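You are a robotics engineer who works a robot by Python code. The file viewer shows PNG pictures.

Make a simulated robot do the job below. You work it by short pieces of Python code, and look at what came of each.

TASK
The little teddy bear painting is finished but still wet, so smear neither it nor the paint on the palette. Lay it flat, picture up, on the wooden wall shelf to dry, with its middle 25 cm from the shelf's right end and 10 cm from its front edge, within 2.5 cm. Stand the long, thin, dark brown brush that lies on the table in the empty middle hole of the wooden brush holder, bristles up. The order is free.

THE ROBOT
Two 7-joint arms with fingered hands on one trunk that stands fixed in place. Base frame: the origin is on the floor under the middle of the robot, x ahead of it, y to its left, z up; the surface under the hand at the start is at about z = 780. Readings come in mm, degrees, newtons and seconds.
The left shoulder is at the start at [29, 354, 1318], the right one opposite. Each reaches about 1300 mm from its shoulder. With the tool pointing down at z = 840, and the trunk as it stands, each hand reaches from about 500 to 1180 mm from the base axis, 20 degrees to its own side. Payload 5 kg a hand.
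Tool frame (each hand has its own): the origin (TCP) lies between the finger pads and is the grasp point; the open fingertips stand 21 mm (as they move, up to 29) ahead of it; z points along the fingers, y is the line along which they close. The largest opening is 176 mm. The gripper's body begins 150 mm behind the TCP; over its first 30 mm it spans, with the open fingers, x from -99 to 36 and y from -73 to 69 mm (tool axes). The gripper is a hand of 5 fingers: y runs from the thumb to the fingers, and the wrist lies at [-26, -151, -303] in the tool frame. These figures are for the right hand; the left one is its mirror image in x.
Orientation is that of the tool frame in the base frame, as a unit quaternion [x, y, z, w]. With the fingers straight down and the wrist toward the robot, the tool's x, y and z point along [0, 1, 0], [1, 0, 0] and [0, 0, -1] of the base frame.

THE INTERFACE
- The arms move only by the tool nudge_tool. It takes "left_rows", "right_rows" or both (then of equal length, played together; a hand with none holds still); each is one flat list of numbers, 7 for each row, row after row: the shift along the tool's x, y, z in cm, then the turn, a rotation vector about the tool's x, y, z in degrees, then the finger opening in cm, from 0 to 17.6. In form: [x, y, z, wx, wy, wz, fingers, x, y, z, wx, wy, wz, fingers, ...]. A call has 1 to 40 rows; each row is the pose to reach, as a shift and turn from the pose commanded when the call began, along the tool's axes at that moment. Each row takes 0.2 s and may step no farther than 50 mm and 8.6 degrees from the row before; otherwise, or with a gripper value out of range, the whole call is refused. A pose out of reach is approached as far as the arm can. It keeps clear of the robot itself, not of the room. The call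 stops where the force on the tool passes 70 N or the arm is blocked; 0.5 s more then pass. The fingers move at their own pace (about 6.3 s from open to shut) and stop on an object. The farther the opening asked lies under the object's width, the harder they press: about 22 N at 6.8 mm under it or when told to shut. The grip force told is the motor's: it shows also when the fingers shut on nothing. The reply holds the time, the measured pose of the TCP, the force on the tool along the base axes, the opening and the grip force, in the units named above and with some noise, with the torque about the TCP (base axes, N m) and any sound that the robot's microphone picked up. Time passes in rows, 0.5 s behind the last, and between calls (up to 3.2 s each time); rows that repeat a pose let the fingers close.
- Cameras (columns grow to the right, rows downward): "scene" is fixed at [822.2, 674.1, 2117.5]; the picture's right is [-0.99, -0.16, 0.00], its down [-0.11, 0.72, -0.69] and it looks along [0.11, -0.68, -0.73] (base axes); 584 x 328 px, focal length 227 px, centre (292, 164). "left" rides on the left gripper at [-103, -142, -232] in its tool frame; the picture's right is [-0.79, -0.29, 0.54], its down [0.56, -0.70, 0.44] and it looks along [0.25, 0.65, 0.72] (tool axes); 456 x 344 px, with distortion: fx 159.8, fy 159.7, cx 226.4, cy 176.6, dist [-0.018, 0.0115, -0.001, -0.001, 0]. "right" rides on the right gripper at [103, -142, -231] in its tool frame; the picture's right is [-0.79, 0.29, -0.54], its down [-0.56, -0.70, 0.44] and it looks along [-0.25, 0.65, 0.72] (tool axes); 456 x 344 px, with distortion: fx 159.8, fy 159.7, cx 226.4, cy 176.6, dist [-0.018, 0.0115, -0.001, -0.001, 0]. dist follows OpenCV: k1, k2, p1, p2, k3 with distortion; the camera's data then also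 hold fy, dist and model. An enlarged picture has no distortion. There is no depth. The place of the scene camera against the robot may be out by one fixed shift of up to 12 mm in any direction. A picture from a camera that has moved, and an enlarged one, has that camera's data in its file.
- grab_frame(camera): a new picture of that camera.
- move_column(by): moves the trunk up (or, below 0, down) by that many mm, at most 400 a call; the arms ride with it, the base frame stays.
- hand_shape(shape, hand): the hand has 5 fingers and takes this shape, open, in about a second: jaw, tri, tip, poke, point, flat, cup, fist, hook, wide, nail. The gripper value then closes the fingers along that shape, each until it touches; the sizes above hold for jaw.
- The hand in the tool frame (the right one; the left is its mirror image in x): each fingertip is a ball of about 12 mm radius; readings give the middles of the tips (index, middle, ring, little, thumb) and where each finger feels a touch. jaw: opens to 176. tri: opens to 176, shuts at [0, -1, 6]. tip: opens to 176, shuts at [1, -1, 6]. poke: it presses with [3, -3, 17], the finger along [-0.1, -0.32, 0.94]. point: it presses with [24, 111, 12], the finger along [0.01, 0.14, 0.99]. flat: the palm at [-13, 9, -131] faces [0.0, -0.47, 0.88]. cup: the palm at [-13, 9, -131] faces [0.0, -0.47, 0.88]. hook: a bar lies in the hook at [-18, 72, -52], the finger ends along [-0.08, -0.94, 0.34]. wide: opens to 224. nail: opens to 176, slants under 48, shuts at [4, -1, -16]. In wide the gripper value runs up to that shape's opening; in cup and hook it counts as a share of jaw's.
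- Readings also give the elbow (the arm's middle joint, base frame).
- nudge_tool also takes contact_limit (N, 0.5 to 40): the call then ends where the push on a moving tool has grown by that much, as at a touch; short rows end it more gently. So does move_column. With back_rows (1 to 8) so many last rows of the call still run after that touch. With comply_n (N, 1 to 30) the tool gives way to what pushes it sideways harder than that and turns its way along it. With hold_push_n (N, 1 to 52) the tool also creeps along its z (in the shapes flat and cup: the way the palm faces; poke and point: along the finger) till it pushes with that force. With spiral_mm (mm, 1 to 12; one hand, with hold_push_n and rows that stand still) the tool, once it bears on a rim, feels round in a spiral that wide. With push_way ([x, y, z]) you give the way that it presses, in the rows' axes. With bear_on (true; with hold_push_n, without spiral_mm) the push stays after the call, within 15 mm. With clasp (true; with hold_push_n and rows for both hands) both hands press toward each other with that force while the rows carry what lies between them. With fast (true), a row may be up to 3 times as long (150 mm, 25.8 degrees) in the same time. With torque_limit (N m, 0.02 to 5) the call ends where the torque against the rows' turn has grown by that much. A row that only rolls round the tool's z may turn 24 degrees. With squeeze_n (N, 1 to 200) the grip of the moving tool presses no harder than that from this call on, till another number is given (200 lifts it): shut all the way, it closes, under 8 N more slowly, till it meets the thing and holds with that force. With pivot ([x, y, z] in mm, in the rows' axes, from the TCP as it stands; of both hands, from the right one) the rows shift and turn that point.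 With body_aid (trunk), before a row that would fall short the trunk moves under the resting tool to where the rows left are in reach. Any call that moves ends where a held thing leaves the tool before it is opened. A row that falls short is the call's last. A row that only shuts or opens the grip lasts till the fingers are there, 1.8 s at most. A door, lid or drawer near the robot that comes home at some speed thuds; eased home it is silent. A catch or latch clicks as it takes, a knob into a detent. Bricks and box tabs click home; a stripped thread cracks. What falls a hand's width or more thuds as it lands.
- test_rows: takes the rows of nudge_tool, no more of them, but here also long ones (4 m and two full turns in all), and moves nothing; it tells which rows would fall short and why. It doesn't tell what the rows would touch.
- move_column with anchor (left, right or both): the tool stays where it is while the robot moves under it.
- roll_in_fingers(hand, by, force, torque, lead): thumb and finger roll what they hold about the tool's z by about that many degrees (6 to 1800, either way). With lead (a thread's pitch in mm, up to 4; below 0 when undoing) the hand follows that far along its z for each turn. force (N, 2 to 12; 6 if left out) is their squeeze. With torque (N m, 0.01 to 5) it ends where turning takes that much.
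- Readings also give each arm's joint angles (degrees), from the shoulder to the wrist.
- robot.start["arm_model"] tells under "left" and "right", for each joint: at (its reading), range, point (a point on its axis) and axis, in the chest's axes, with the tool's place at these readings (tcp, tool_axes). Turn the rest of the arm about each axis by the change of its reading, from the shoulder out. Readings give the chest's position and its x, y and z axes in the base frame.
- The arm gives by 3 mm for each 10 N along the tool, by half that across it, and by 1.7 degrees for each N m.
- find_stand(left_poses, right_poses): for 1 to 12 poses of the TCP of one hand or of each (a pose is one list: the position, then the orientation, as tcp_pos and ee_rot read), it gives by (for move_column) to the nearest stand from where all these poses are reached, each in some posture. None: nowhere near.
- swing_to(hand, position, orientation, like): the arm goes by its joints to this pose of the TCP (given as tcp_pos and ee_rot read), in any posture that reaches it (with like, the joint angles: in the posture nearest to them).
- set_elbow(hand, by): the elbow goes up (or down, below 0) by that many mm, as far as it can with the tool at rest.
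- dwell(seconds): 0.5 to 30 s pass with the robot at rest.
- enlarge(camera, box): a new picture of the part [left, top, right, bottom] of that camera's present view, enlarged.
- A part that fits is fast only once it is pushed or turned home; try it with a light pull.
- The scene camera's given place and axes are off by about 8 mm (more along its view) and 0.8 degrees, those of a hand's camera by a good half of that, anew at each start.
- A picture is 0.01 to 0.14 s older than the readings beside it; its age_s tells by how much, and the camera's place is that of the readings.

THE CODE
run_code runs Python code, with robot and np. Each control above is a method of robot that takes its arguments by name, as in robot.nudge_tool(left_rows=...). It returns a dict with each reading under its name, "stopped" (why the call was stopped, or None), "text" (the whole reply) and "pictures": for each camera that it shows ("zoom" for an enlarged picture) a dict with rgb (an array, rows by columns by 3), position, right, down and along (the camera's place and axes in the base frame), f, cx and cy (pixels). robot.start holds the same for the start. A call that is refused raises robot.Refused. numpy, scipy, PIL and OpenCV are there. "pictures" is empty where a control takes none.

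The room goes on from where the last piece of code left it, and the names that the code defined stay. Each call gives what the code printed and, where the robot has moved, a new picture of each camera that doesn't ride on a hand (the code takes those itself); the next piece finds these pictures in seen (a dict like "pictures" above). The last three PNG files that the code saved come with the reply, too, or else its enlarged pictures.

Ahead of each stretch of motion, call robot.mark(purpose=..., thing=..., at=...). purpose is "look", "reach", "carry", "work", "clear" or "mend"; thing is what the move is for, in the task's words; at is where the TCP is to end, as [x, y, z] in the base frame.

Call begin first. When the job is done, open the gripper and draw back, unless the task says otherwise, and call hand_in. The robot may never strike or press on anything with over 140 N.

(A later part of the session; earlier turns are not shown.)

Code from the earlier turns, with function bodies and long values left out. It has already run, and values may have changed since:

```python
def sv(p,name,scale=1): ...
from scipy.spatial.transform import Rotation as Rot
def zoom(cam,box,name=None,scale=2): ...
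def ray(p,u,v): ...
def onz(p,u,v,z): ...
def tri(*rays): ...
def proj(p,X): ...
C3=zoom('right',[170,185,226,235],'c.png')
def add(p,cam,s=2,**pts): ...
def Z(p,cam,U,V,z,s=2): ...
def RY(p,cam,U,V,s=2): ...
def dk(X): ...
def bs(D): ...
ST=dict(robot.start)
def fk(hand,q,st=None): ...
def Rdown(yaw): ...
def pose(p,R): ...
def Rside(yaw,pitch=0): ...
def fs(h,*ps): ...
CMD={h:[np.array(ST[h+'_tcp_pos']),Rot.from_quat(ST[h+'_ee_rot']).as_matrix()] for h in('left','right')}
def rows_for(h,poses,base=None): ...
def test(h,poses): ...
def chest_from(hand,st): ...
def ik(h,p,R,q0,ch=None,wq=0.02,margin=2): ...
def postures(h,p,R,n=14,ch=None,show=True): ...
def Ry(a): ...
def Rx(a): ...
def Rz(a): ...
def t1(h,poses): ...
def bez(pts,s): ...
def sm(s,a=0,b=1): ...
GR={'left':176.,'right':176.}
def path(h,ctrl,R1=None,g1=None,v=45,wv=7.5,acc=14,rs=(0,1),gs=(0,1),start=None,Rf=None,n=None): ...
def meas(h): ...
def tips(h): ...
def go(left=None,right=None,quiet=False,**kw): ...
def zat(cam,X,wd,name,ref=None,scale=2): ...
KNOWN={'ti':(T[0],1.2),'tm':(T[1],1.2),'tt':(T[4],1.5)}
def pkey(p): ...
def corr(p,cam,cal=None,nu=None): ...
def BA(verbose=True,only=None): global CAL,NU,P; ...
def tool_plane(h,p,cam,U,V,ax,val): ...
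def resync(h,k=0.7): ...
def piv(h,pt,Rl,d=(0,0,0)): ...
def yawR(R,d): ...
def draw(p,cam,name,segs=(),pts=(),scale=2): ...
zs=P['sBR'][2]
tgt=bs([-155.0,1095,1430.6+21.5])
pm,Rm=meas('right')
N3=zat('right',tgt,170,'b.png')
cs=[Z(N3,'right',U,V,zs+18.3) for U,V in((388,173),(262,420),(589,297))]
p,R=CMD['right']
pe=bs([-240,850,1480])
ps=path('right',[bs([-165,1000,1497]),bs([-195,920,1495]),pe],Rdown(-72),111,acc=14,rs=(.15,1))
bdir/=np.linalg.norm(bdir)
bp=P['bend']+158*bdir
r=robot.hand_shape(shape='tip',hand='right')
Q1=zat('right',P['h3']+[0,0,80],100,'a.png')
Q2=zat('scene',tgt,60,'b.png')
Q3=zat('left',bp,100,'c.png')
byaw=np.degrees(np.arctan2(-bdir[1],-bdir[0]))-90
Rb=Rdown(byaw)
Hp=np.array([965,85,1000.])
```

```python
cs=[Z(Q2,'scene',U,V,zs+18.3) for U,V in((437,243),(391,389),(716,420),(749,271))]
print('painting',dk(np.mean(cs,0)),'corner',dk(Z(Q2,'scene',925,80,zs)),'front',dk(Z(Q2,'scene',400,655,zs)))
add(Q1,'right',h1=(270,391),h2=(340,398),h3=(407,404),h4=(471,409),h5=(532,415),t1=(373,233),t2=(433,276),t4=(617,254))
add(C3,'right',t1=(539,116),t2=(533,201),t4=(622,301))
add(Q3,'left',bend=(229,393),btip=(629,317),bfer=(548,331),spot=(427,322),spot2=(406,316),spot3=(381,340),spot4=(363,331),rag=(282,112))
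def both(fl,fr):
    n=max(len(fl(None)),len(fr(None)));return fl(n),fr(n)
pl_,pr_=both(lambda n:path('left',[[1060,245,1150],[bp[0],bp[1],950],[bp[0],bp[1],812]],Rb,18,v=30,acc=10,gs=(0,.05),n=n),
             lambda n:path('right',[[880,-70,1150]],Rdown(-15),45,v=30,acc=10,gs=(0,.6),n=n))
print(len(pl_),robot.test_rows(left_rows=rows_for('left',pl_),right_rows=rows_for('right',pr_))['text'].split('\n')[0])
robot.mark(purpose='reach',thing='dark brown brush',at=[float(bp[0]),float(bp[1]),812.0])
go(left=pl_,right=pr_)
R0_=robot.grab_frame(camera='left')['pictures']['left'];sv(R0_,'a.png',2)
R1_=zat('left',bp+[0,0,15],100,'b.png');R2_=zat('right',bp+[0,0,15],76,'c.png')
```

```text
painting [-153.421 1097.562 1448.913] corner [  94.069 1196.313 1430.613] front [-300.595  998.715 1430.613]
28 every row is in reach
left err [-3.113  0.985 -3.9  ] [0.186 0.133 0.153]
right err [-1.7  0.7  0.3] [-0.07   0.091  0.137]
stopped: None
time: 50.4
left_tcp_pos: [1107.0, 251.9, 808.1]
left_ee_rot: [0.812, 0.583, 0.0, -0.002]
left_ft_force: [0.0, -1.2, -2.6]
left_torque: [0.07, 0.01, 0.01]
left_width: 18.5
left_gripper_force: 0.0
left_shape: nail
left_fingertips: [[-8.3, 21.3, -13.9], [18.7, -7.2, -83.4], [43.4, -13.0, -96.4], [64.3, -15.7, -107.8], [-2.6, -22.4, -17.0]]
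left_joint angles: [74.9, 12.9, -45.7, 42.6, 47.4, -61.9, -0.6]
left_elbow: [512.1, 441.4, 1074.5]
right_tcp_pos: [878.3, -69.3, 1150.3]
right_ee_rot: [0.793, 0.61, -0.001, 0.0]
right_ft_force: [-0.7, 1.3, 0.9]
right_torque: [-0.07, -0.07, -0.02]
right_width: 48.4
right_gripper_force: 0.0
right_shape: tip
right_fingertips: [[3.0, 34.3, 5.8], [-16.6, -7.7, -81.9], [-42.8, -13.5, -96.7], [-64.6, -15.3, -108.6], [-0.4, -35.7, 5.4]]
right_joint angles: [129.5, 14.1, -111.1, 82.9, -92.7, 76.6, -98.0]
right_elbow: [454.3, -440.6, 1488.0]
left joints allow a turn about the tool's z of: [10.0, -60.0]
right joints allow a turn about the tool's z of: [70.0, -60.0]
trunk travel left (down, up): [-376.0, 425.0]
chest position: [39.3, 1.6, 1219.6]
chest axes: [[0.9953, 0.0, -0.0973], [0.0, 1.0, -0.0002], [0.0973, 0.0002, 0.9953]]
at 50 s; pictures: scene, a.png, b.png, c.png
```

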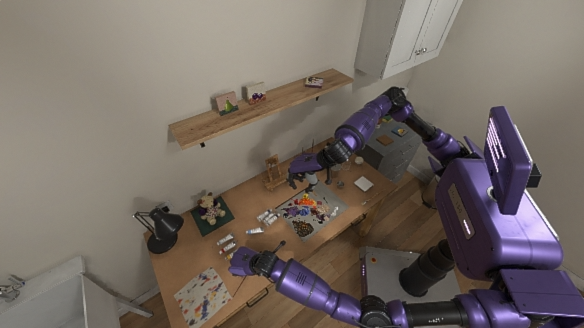

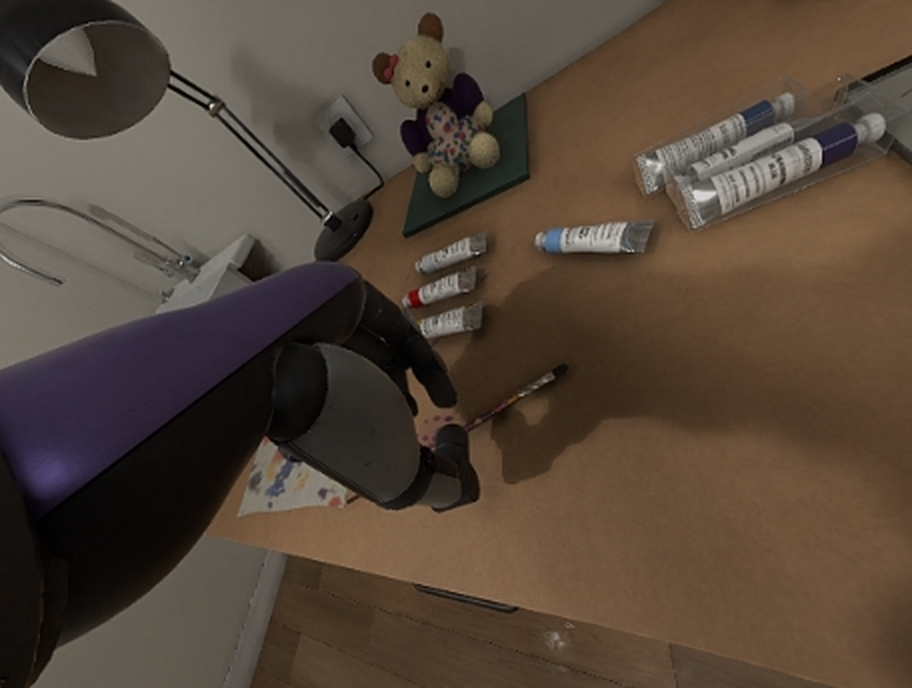

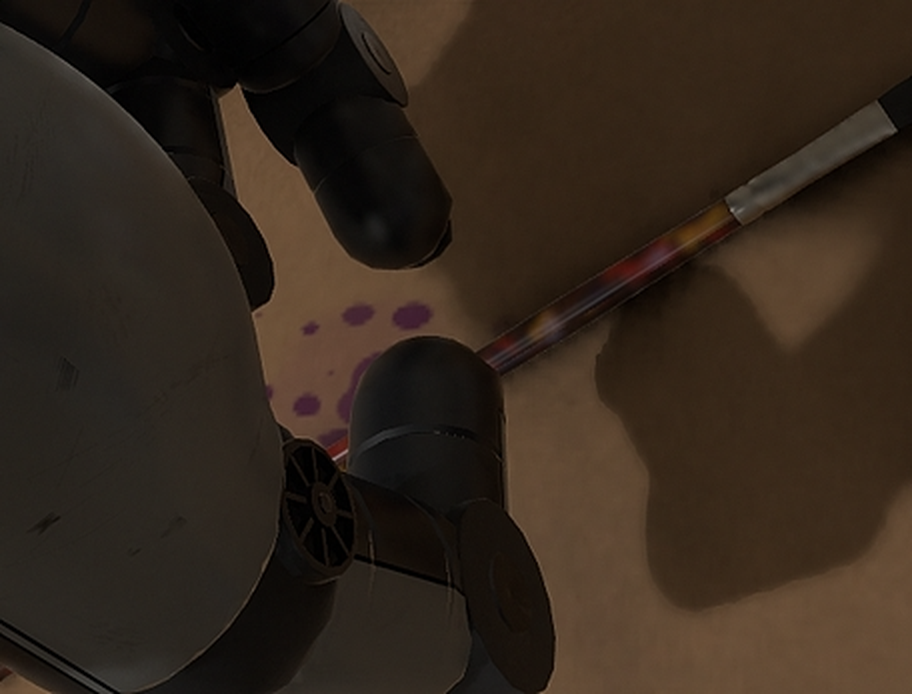

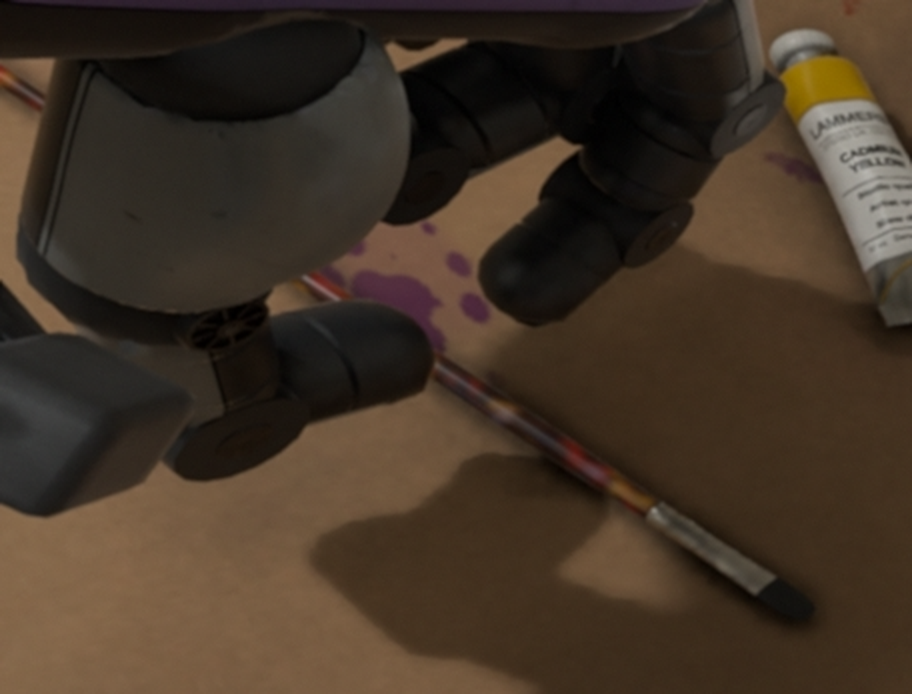

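```python
T=tips('left')
add(R1_,'left',spot=(412,316),spot2=(358,314),spot3=(306,405),bfer=(734,211),li=(392,210),lt=(428,407))
add(R2_,'right',spot=(475,308),spot2=(459,264),bfer=(653,513),btip=(812,612),li=(528,275),lt=(386,353))
KNOWN.update(li=(T[0],1.2),lt=(T[4],1.2))
S1=zat('left',P['bend'],76,'a.png');S2=zat('scene',P['h3']+[0,0,80],60,'b.png');S3=zat('left',P['btip'],76,'c.png')
BA(only=['spot','spot2','bend','bfer','btip','li','lt','h3','t1','t2','t4']);print(T[0],T[4])
pm,Rm=meas('left')
for n in('bend','bfer','btip','li','lt'): print(n,Rm.T@(P[n]-pm))
print(Rm.T@(Z(R1_,'left',497,358,784)-pm),Rm.T@(Z(R2_,'right',445,371,784)-pm))
print('dia',np.linalg.norm(Z(R1_,'left',725,198,784)-Z(R1_,'left',740,224,784)))
```

```text
[[ 7.541  0.382 15.352  0.217  0.276  0.026]
 [ 1.511 -1.728 -1.572  0.218  0.189 -0.17 ]
 [ 3.797 -2.192  3.664  0.147  0.357 -0.07 ]]
[[ 0.17   0.065  0.232  0.044  0.046  0.007]
 [-0.109 -0.084  0.138  0.092 -0.085  0.006]
 [-0.059  0.06  -0.023 -0.035 -0.014  0.045]
 [-0.169 -0.035 -0.282 -0.036  0.034 -0.073]
 [ 0.093  0.02  -0.016 -0.025  0.051  0.046]
 [-0.101 -0.398  0.012  0.118 -0.102 -0.069]
 [-0.053  0.14  -0.017 -0.032 -0.012 -0.015]
 [ 0.021  0.072 -0.132 -0.072  0.061  0.018]
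 [ 0.417 -0.008  0.127  0.017  0.097 -0.006]]
spot [1135.   257.2  780.5] [-986.4  617.6] [0.1, 0.3, 0.3, 0.4, 1.1, 0.5, 0.4]
spot2 [1146.9  266.7  780.4] [-1001.5   619.2] [0.1, 0.4, 0.1, 0.6, 0.2, 0.0]
bend [1160.4  401.3  783.1] [-1106.    533.2] [0.9, 0.7, 0.8, 0.7, 0.6]
bfer [1089.   192.6  784.9] [-908.2  631. ] [0.7, 0.2, 1.4, 0.9, 1.4, 0.5, 0.9]
btip [1073.8  145.7  786.1] [-864.4  653.5] [0.3, 0.7, 1.2, 1.0, 1.1]
li [1124.6  237.5  822.3] [-965.2  624.2] [1.1, 1.6]
lt [1085.7  254.4  824.8] [-949.4  584.8] [1.0, 3.5]
h3 [ 877.  -594.1  850.5] [-203.3 1039.6] [0.2, 0.5, 0.2, 0.2]
t1 [ 922.7 -548.8 1027.2] [-267.7 1039.7] [0.5, 0.6]
t2 [ 899.9 -571.5  997.5] [-235.5 1039.7] [0.2, 0.3]
t4 [ 856.5 -619.  1037.1] [-171.2 1042.8] [0.1, 0.1]
[1124.561  237.181  821.911] [1084.984  256.542  825.167]
bend [158.578   2.875  25.352]
bfer [-62.      2.018  23.004]
btip [-111.246    2.567   21.709]
li [ -7.938  21.231 -14.271]
lt [ -4.394 -21.089 -16.629]
[-3.139  2.669 24.084] [ 1.716  2.763 24.095]
dia 6.692119859576925
at 50 s; pictures: a.png, b.png, c.png
```

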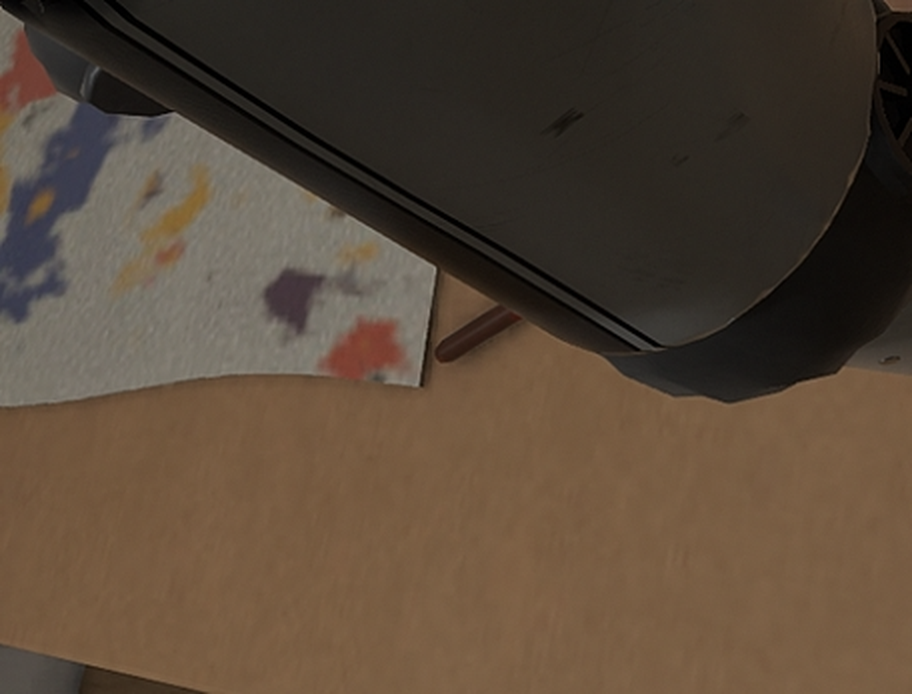

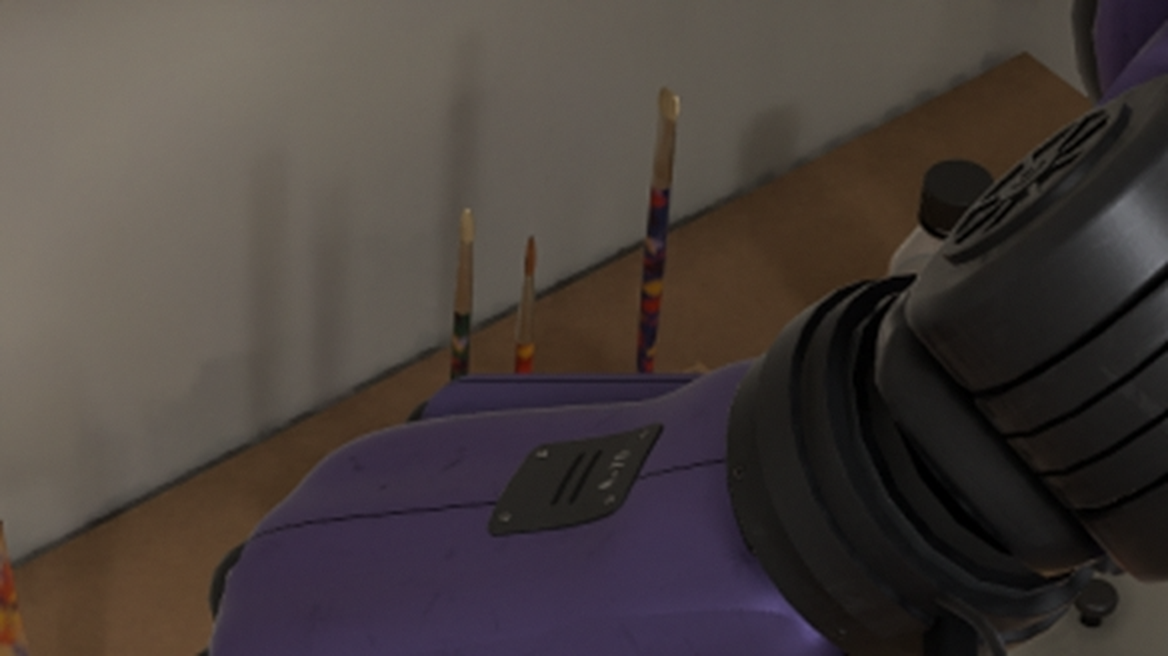

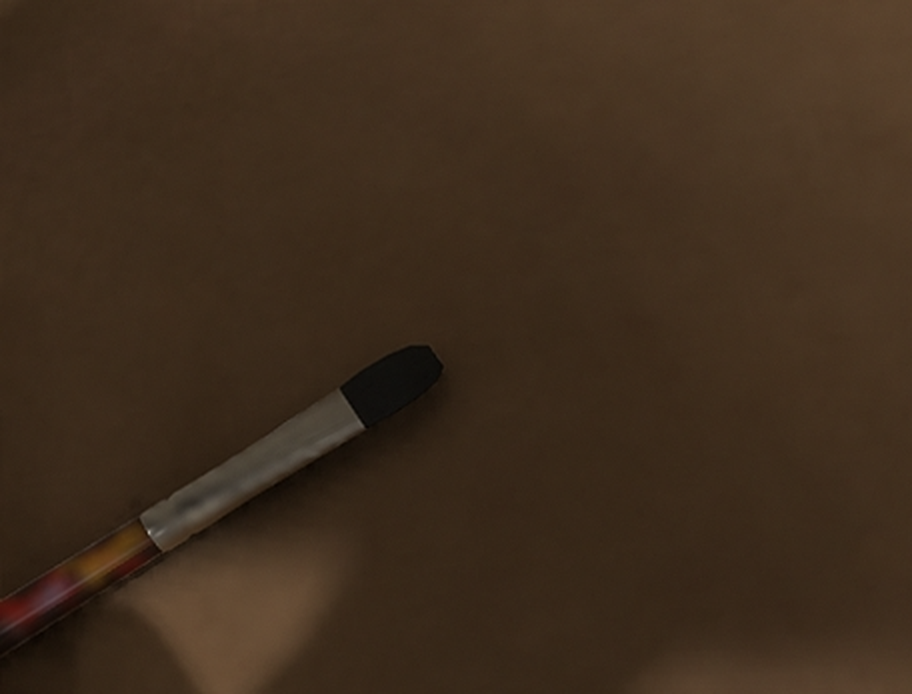

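```python
CMD['left']=list(meas('left'));resync('right')
p,R=CMD['left']
g=p+R@[5,3.0,0];g[2]=782.5
robot.mark(purpose='reach',thing='dark brown brush',at=[float(g[0]),float(g[1]),779.0])
ps=path('left',[g+[0,0,14],g],Rb,18,v=10,acc=4)
go(left=ps)
go(left=[(g,Rb,18)]*6,hold_push_n=3)
R1_=zat('left',bp+[0,0,10],90,'b.png');R2_=zat('right',bp+[0,0,15],60,'c.png')
```

```text
left err [ 1.159 -0.078  1.9  ] [-0.    -0.    -0.327]
stopped: None
time: 52.5
left_tcp_pos: [1112.6, 255.6, 784.4]
left_ee_rot: [0.815, 0.58, 0.0, 0.0]
left_ft_force: [0.1, 0.1, 0.9]
left_torque: [0.02, 0.02, 0.03]
left_width: 18.5
left_gripper_force: 0.1
left_shape: nail
left_fingertips: [[-8.3, 21.3, -13.9], [18.7, -7.2, -83.4], [43.4, -13.0, -96.4], [64.3, -15.7, -107.8], [-2.6, -22.4, -17.0]]
left_joint angles: [74.6, 11.8, -45.1, 38.6, 48.2, -59.3, -3.8]
left_elbow: [514.9, 431.4, 1071.8]
left joints allow a turn about the tool's z of: [10.0, -60.0]
trunk travel left (down, up): [-376.0, 425.0]
chest position: [39.1, 1.4, 1219.6]
chest axes: [[0.9953, 0.0, -0.0972], [0.0, 1.0, 0.0], [0.0972, 0.0, 0.9953]]
left err [ 2.059 -1.278 -4.7  ] [ 0.     0.    -0.327]
stopped: None
time: 54.2
left_tcp_pos: [1113.5, 254.4, 777.8]
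left_ee_rot: [0.815, 0.58, 0.0, 0.0]
left_ft_force: [0.2, 0.5, 1.6]
left_mean force: [0.16, 0.09, 0.13]
left_torque: [-0.02, 0.05, 0.0]
left_width: 18.6
left_gripper_force: 0.1
left_shape: nail
left_fingertips: [[-7.6, 21.3, -15.1], [18.7, -7.2, -83.4], [43.4, -13.0, -96.4], [64.3, -15.7, -107.8], [-2.6, -22.4, -17.0]]
left_touch: [[-14.2, 14.1, -1.6], -, -, -, -]
left_joint angles: [74.3, 11.6, -45.0, 38.2, 48.1, -58.7, -4.0]
left_elbow: [514.9, 428.5, 1070.7]
left joints allow a turn about the tool's z of: [10.0, -50.0]
trunk travel left (down, up): [-376.0, 425.0]
chest position: [39.1, 1.4, 1219.6]
chest axes: [[0.9953, 0.0, -0.0971], [0.0, 1.0, 0.0], [0.0971, 0.0, 0.9953]]
at 54 s; pictures: scene, b.png, c.png
```

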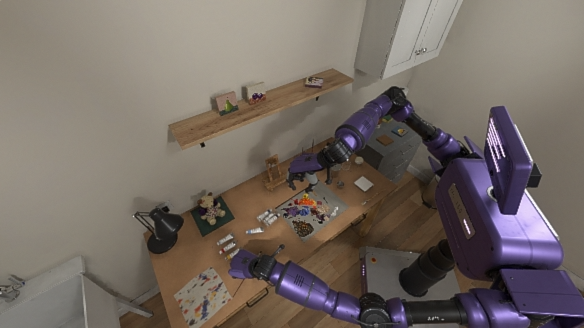

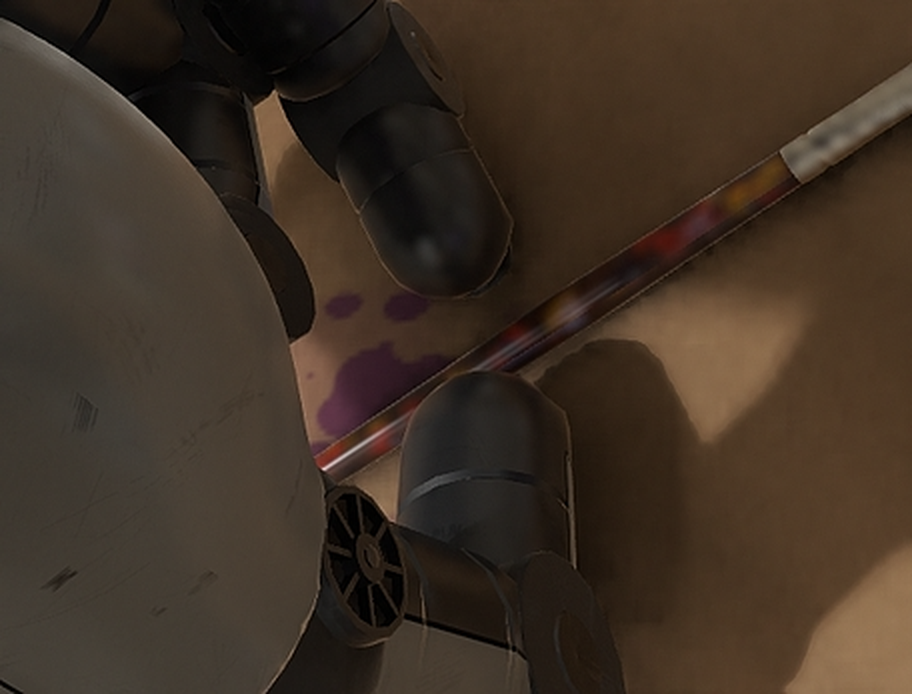

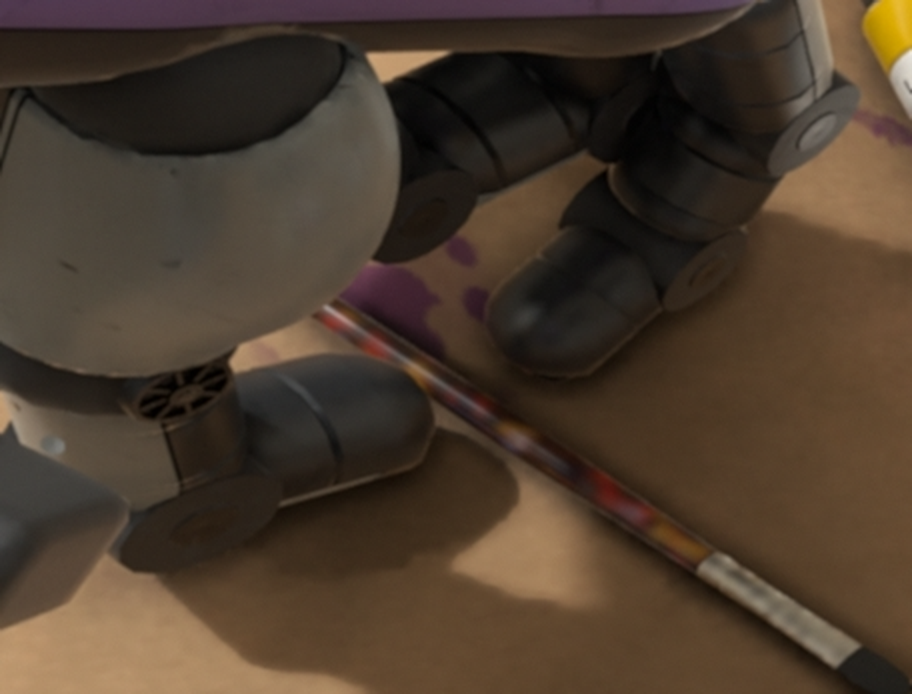

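```python
CMD['left']=[meas('left')[0],Rb]
g=CMD['left'][0]
go(left=[(g,Rb,18)]*2+[(g,Rb,0)]*3,hold_push_n=3,squeeze_n=5)
R1_=zat('left',bp+[0,0,10],90,'b.png');R2_=zat('right',bp+[0,0,15],90,'c.png')
```

```text
left err [-0.3 -0.1 -0.5] [-0.067  0.093 -0.42 ]
stopped: None
time: 59.1
left_tcp_pos: [1113.2, 254.3, 777.3]
left_ee_rot: [0.815, 0.579, -0.001, 0.0]
left_ft_force: [-0.2, -1.8, 3.0]
left_mean force: [-0.06, -0.24, 2.3]
left_torque: [-0.04, 0.02, 0.0]
left_width: 0.4
left_gripper_force: 4.7
left_shape: nail
left_fingertips: [[-6.9, 10.3, -14.6], [15.2, -6.7, -98.4], [43.2, -11.1, -110.6], [64.6, -10.7, -120.2], [-2.9, -13.1, -16.8]]
left_touch: [[-4.5, 3.4, -4.9], -, -, -, [1.0, -2.5, -5.9]]
left_joint angles: [74.3, 11.6, -45.0, 38.3, 48.1, -58.7, -4.1]
left_elbow: [513.9, 427.9, 1068.9]
left joints allow a turn about the tool's z of: [10.0, -50.0]
trunk travel left (down, up): [-376.0, 425.0]
chest position: [39.0, 1.3, 1219.6]
chest axes: [[0.9953, 0.0, -0.097], [0.0, 1.0, 0.0], [0.097, 0.0, 0.9953]]
at 59 s; pictures: scene, b.png, c.png
```

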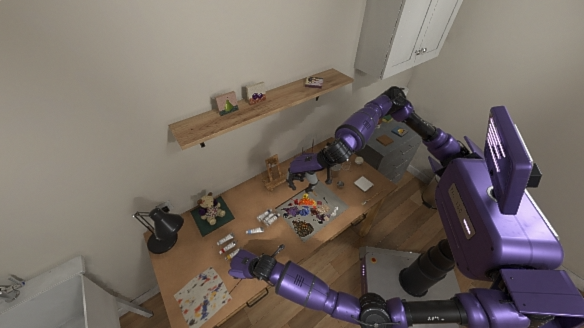

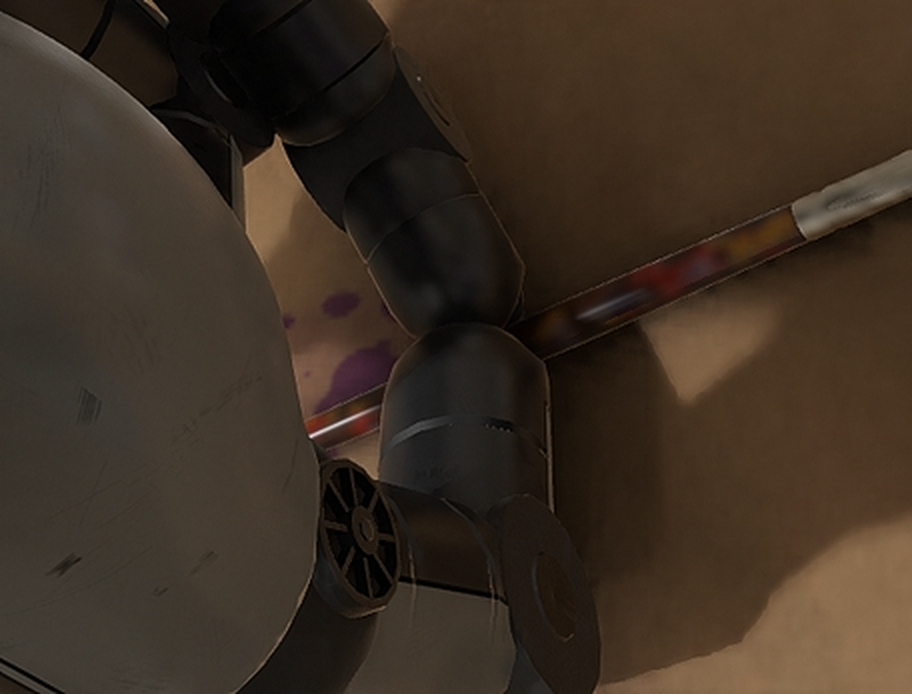

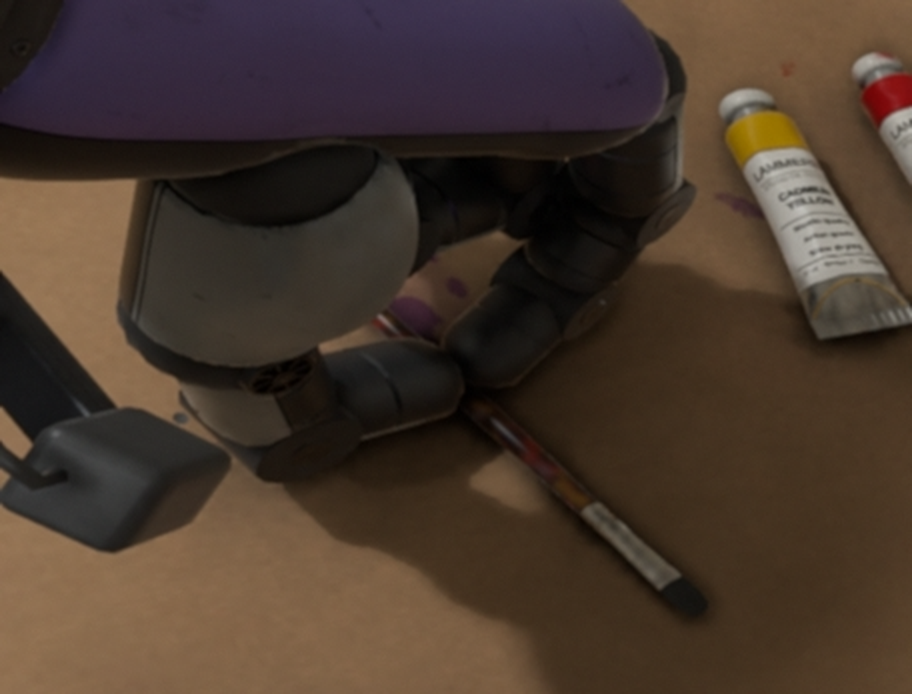

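```python
CMD['left']=[meas('left')[0]-[0,0,.5],Rb];g=CMD['left'][0]
robot.mark(purpose='carry',thing='dark brown brush',at=[float(x) for x in Hp])
go(left=[(g+[0,0,dz],Rb,0) for dz in (5,13,21,29,37,45,53,60)],squeeze_n=5)
pm,Rm=meas('left')
U1=zat('left',pm,190,'a.png');U2=zat('right',pm,130,'b.png');U3=zat('scene',pm,97,'c.png')
```

```text
left err [-0.7  0.  -0.5] [-0.067  0.093 -0.42 ]
stopped: None
time: 61.6
left_tcp_pos: [1112.5, 254.3, 836.3]
left_ee_rot: [0.815, 0.579, -0.001, 0.0]
left_ft_force: [0.4, -0.8, 0.7]
left_torque: [0.01, 0.06, -0.01]
left_width: 0.0
left_gripper_force: 5.1
left_shape: nail
left_fingertips: [[-4.8, 10.3, -14.9], [14.5, -4.9, -100.7], [44.5, -8.9, -112.1], [64.6, -10.7, -120.2], [-1.3, -12.4, -17.0]]
left_touch: [[0.0, 2.9, -5.0], -, -, -, [-0.1, -3.1, -5.6]]
left_joint angles: [76.6, 12.5, -44.1, 41.4, 47.7, -63.4, -2.5]
left_elbow: [518.8, 434.5, 1089.7]
left joints allow a turn about the tool's z of: [10.0, -60.0]
trunk travel left (down, up): [-376.0, 425.0]
chest position: [39.3, 1.4, 1219.6]
chest axes: [[0.9953, 0.0, -0.0973], [0.0, 1.0, 0.0], [0.0973, 0.0, 0.9953]]
at 62 s; pictures: scene, a.png, b.png, c.png
```

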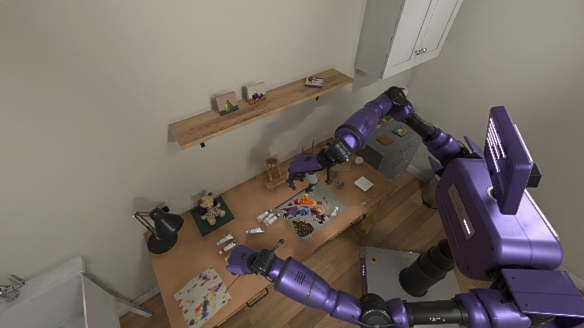

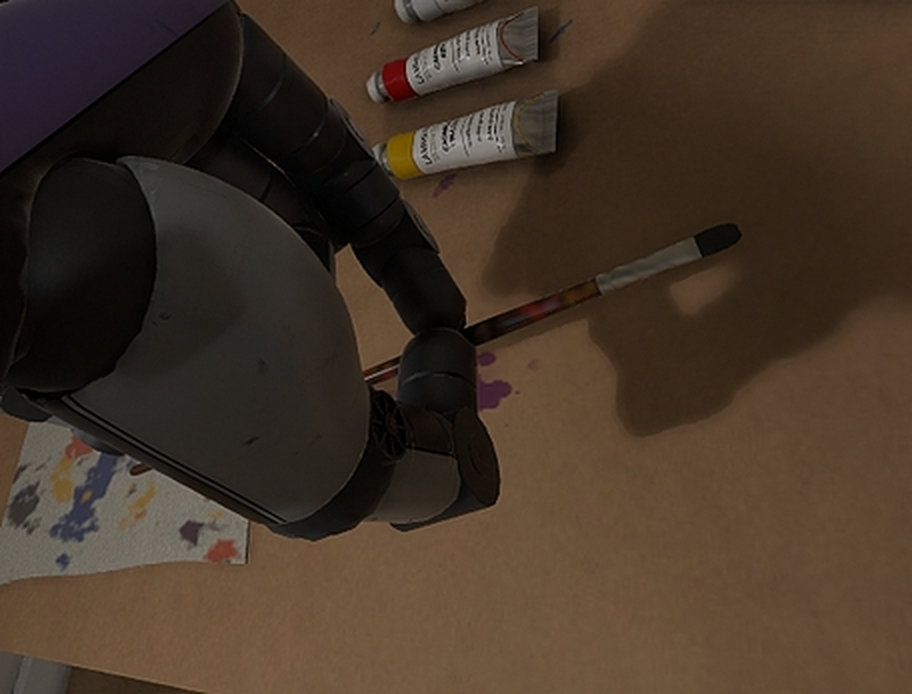

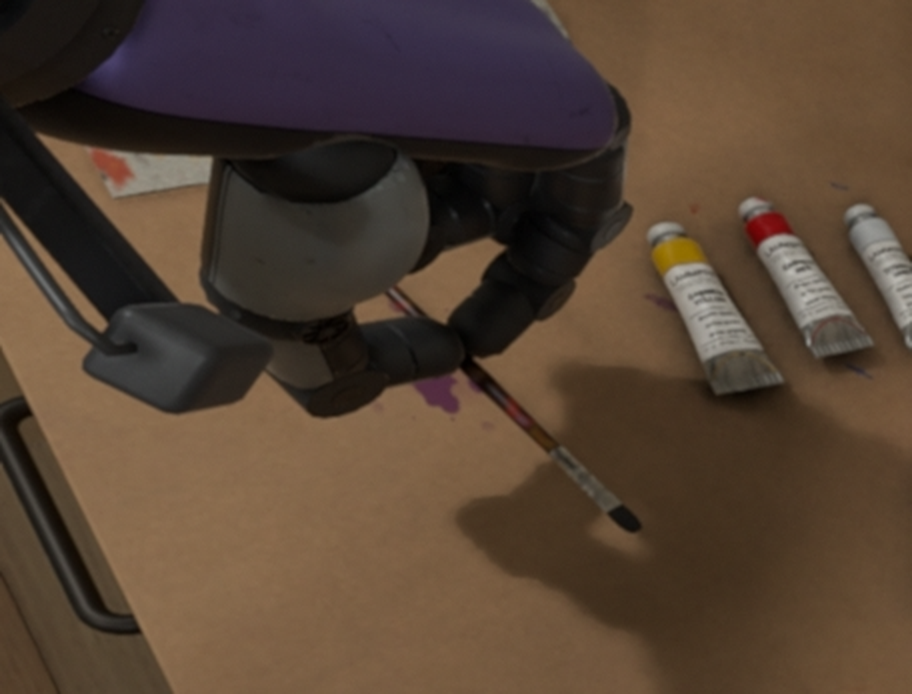

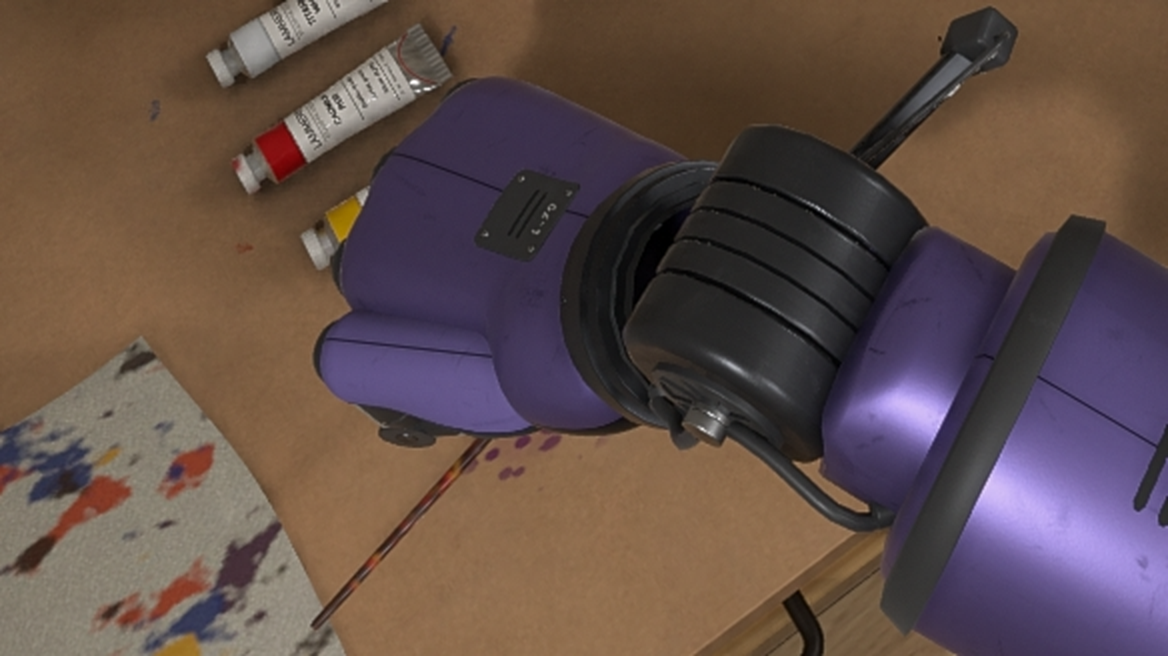

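```python
bt,e=tri(RY(U1,'left',740,232),RY(U2,'right',639,529));print(Rm.T@(bt-pm),e)
bf,e=tri(RY(U1,'left',598,285),RY(U2,'right',554,450));print(Rm.T@(bf-pm),e)
be,e=tri(RY(U1,'left',131,472),RY(U3,'scene',314,627));print(Rm.T@(be-pm),e,np.linalg.norm(be-bt))
dl=Rm.T@(be-bt);dl/=np.linalg.norm(dl);print(dl)
def align(a,b):
    a=a/np.linalg.norm(a);b=b/np.linalg.norm(b);c=np.cross(a,b);s=np.linalg.norm(c)
    return Rot.from_rotvec(c/max(s,1e-9)*np.arctan2(s,a@b)).as_matrix()
Rh=Rside(-88)@align(dl,np.array([1.,0,0]));print(Rh@dl)
Hp=np.array([970,90,1000.])
g=CMD['left'][0]
ps=path('left',[g+[-10,-15,110],Hp],Rh,0,v=28,wv=6,acc=6,rs=(.05,1))
print(len(ps),t1('left',ps));print('end z',[round((p+R@dl*160)[2]) for p,R,_ in ps])
go(left=ps)
pm,Rm=meas('left')
V1=zat('left',pm+[0,0,55],130,'a.png');V2=zat('right',pm+[0,0,10],150,'b.png');V3=zat('scene',pm,97,'c.png')
```

```text
[-109.074  -17.107    8.166] [0.2, 0.2]
[-59.529  -9.385   4.234] [1.1, 1.1]
[155.881  24.007 -16.056] [0.8, 0.8] 269.2173565874744
[ 0.984  0.153 -0.09 ]
[-0.  0. -1.]
23 every row is in reach
end z [855, 865, 874, 876, 872, 866, 859, 852, 845, 838, 831, 826, 821, 818, 816, 815, 817, 820, 826, 832, 836, 839, 840]
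left err [-0.6  1.9 -0.9] [ 0.045  0.008 -0.163]
stopped: None
time: 69.3
left_tcp_pos: [969.4, 91.9, 999.1]
left_ee_rot: [-0.429, -0.521, 0.551, -0.491]
left_ft_force: [-0.4, -0.5, 0.2]
left_torque: [0.04, 0.01, 0.0]
left_width: 0.0
left_gripper_force: 5.6
left_shape: nail
left_fingertips: [[-4.8, 10.3, -14.9], [14.5, -4.9, -100.7], [44.5, -8.9, -112.1], [64.6, -10.7, -120.2], [-1.3, -12.4, -17.0]]
left_touch: [[-0.8, 3.4, -5.4], -, -, -, [0.0, -2.2, -5.1]]
left_joint angles: [40.3, 12.5, -12.4, 79.5, 84.5, -45.8, 41.7]
left_elbow: [355.2, 451.5, 842.8]
left joints allow a turn about the tool's z of: [70.0, -100.0]
trunk travel left (down, up): [-376.0, 425.0]
chest position: [38.9, 1.3, 1219.4]
chest axes: [[0.9953, 0.0, -0.0971], [0.0, 1.0, 0.0001], [0.0971, -0.0001, 0.9953]]
at 70 s; pictures: scene, a.png, b.png, c.png
```

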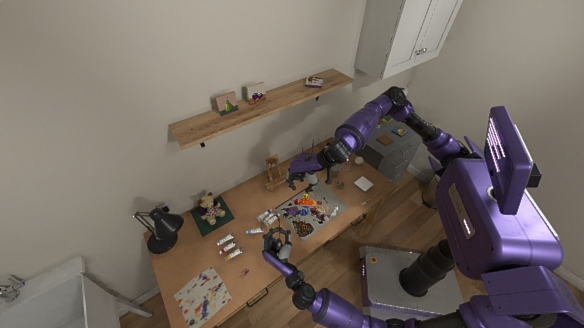

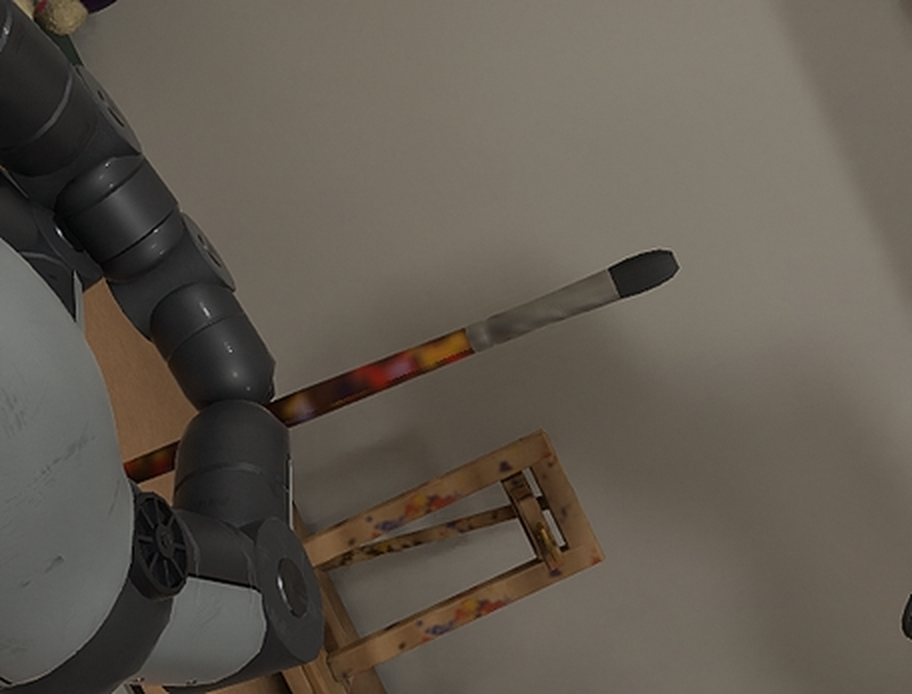

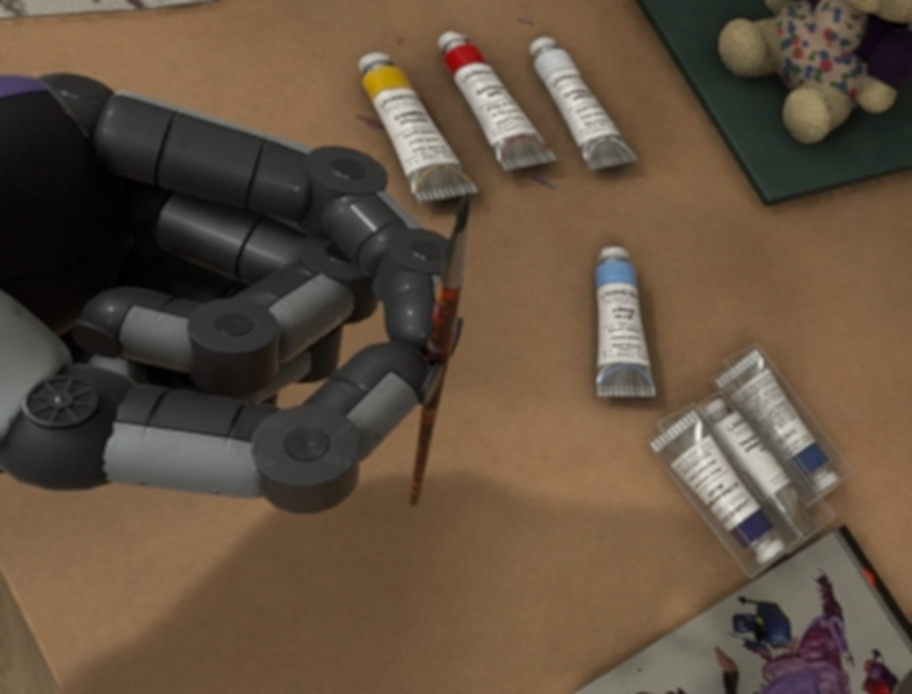

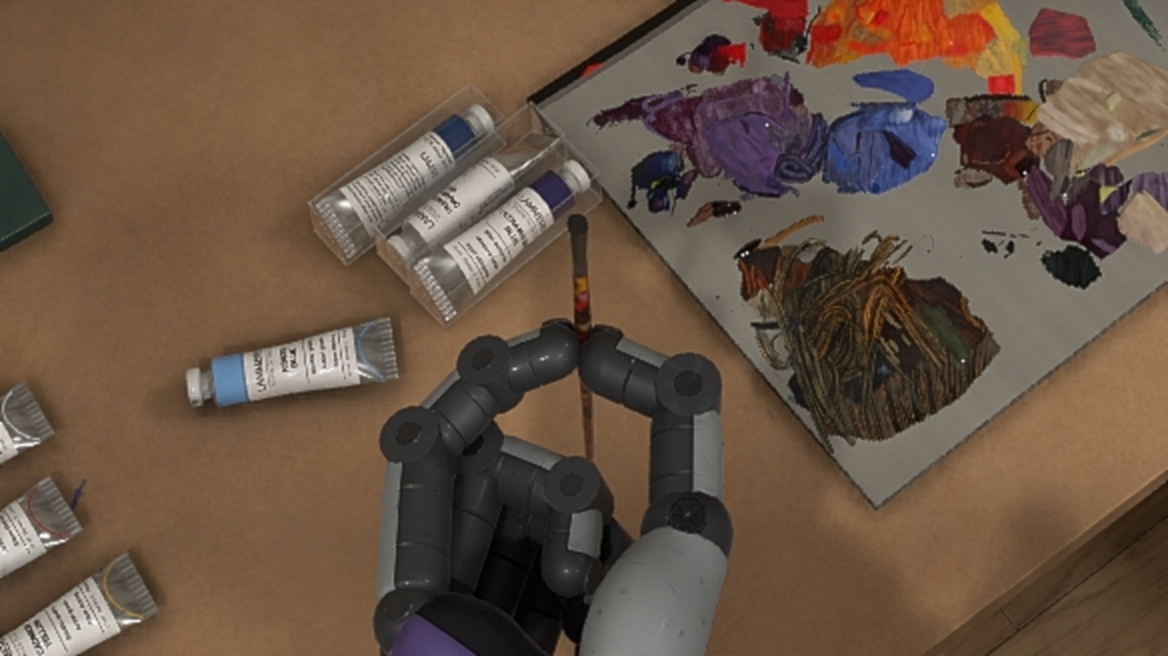

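```python
bt,e=tri(RY(V1,'left',678,262),RY(V2,'right',467,197),RY(V3,'scene',577,214));print(bt,Rm.T@(bt-pm),e)
bf,e=tri(RY(V1,'left',469,339),RY(V2,'right',450,289),RY(V3,'scene',580,277));print(bf,Rm.T@(bf-pm),e)
pin=pm+Rm@[-1,0.2,-2.5];up=(bt-pin)/np.linalg.norm(bt-pin);print(pin,up,2*proj(corr(V2,'right'),bt-270*up))
gpt=bt-54*up
Rr_=Rdown(-18)
tc=gpt-Rr_@[1.5,-0.7,5.8];print(tc)
ps=path('right',[tc-90*Rr_[:,0]+[0,0,25],tc-45*Rr_[:,0]+[0,0,5],tc],Rr_,30,v=24,acc=6,gs=(.5,1))
print(len(ps),t1('right',ps))
if t1('right',ps).startswith('every'):
    robot.mark(purpose='reach',thing='dark brown brush',at=[float(x) for x in tc])
    go(right=ps)
    W1=zat('left',gpt,110,'a.png');W2=zat('right',gpt,90,'b.png');W3=zat('scene',gpt,60,'c.png')
```

```text
[ 965.017   99.118 1109.557] [-108.735  -21.033    2.497] [0.4, 1.3, 1.4]
[ 965.378   98.597 1058.479] [-58.469 -12.883  -1.526] [1.6, 2.7, 1.6]
[969.65   94.487 999.831] [-0.042  0.042  0.998] [428.5   491.503]
[ 967.495   95.2   1061.453]
13 every row is in reach
right err [-0.795  0.9    0.447] [-0.093 -0.067  0.341]
stopped: None
time: 75.0
right_tcp_pos: [966.7, 96.1, 1061.9]
right_ee_rot: [0.807, 0.59, 0.0, 0.001]
right_ft_force: [0.6, -0.6, -0.3]
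right_torque: [-0.02, -0.03, 0.0]
right_width: 41.8
right_gripper_force: 0.1
right_shape: tip
right_fingertips: [[10.0, 33.8, 8.2], [-22.5, -7.9, -83.9], [-43.8, -13.3, -97.1], [-64.6, -15.3, -108.6], [1.3, -30.0, 5.0]]
right_joint angles: [110.8, -8.1, -98.7, 49.3, -107.5, 81.9, -103.8]
right_elbow: [512.5, -247.6, 1345.5]
right joints allow a turn about the tool's z of: [20.0, -50.0]
trunk travel left (down, up): [-376.0, 425.0]
chest position: [39.0, 0.7, 1215.7]
chest axes: [[0.9952, 0.0, -0.0982], [0.0, 1.0, -0.0001], [0.0982, 0.0001, 0.9952]]
at 76 s; pictures: scene, a.png, b.png, c.png
```

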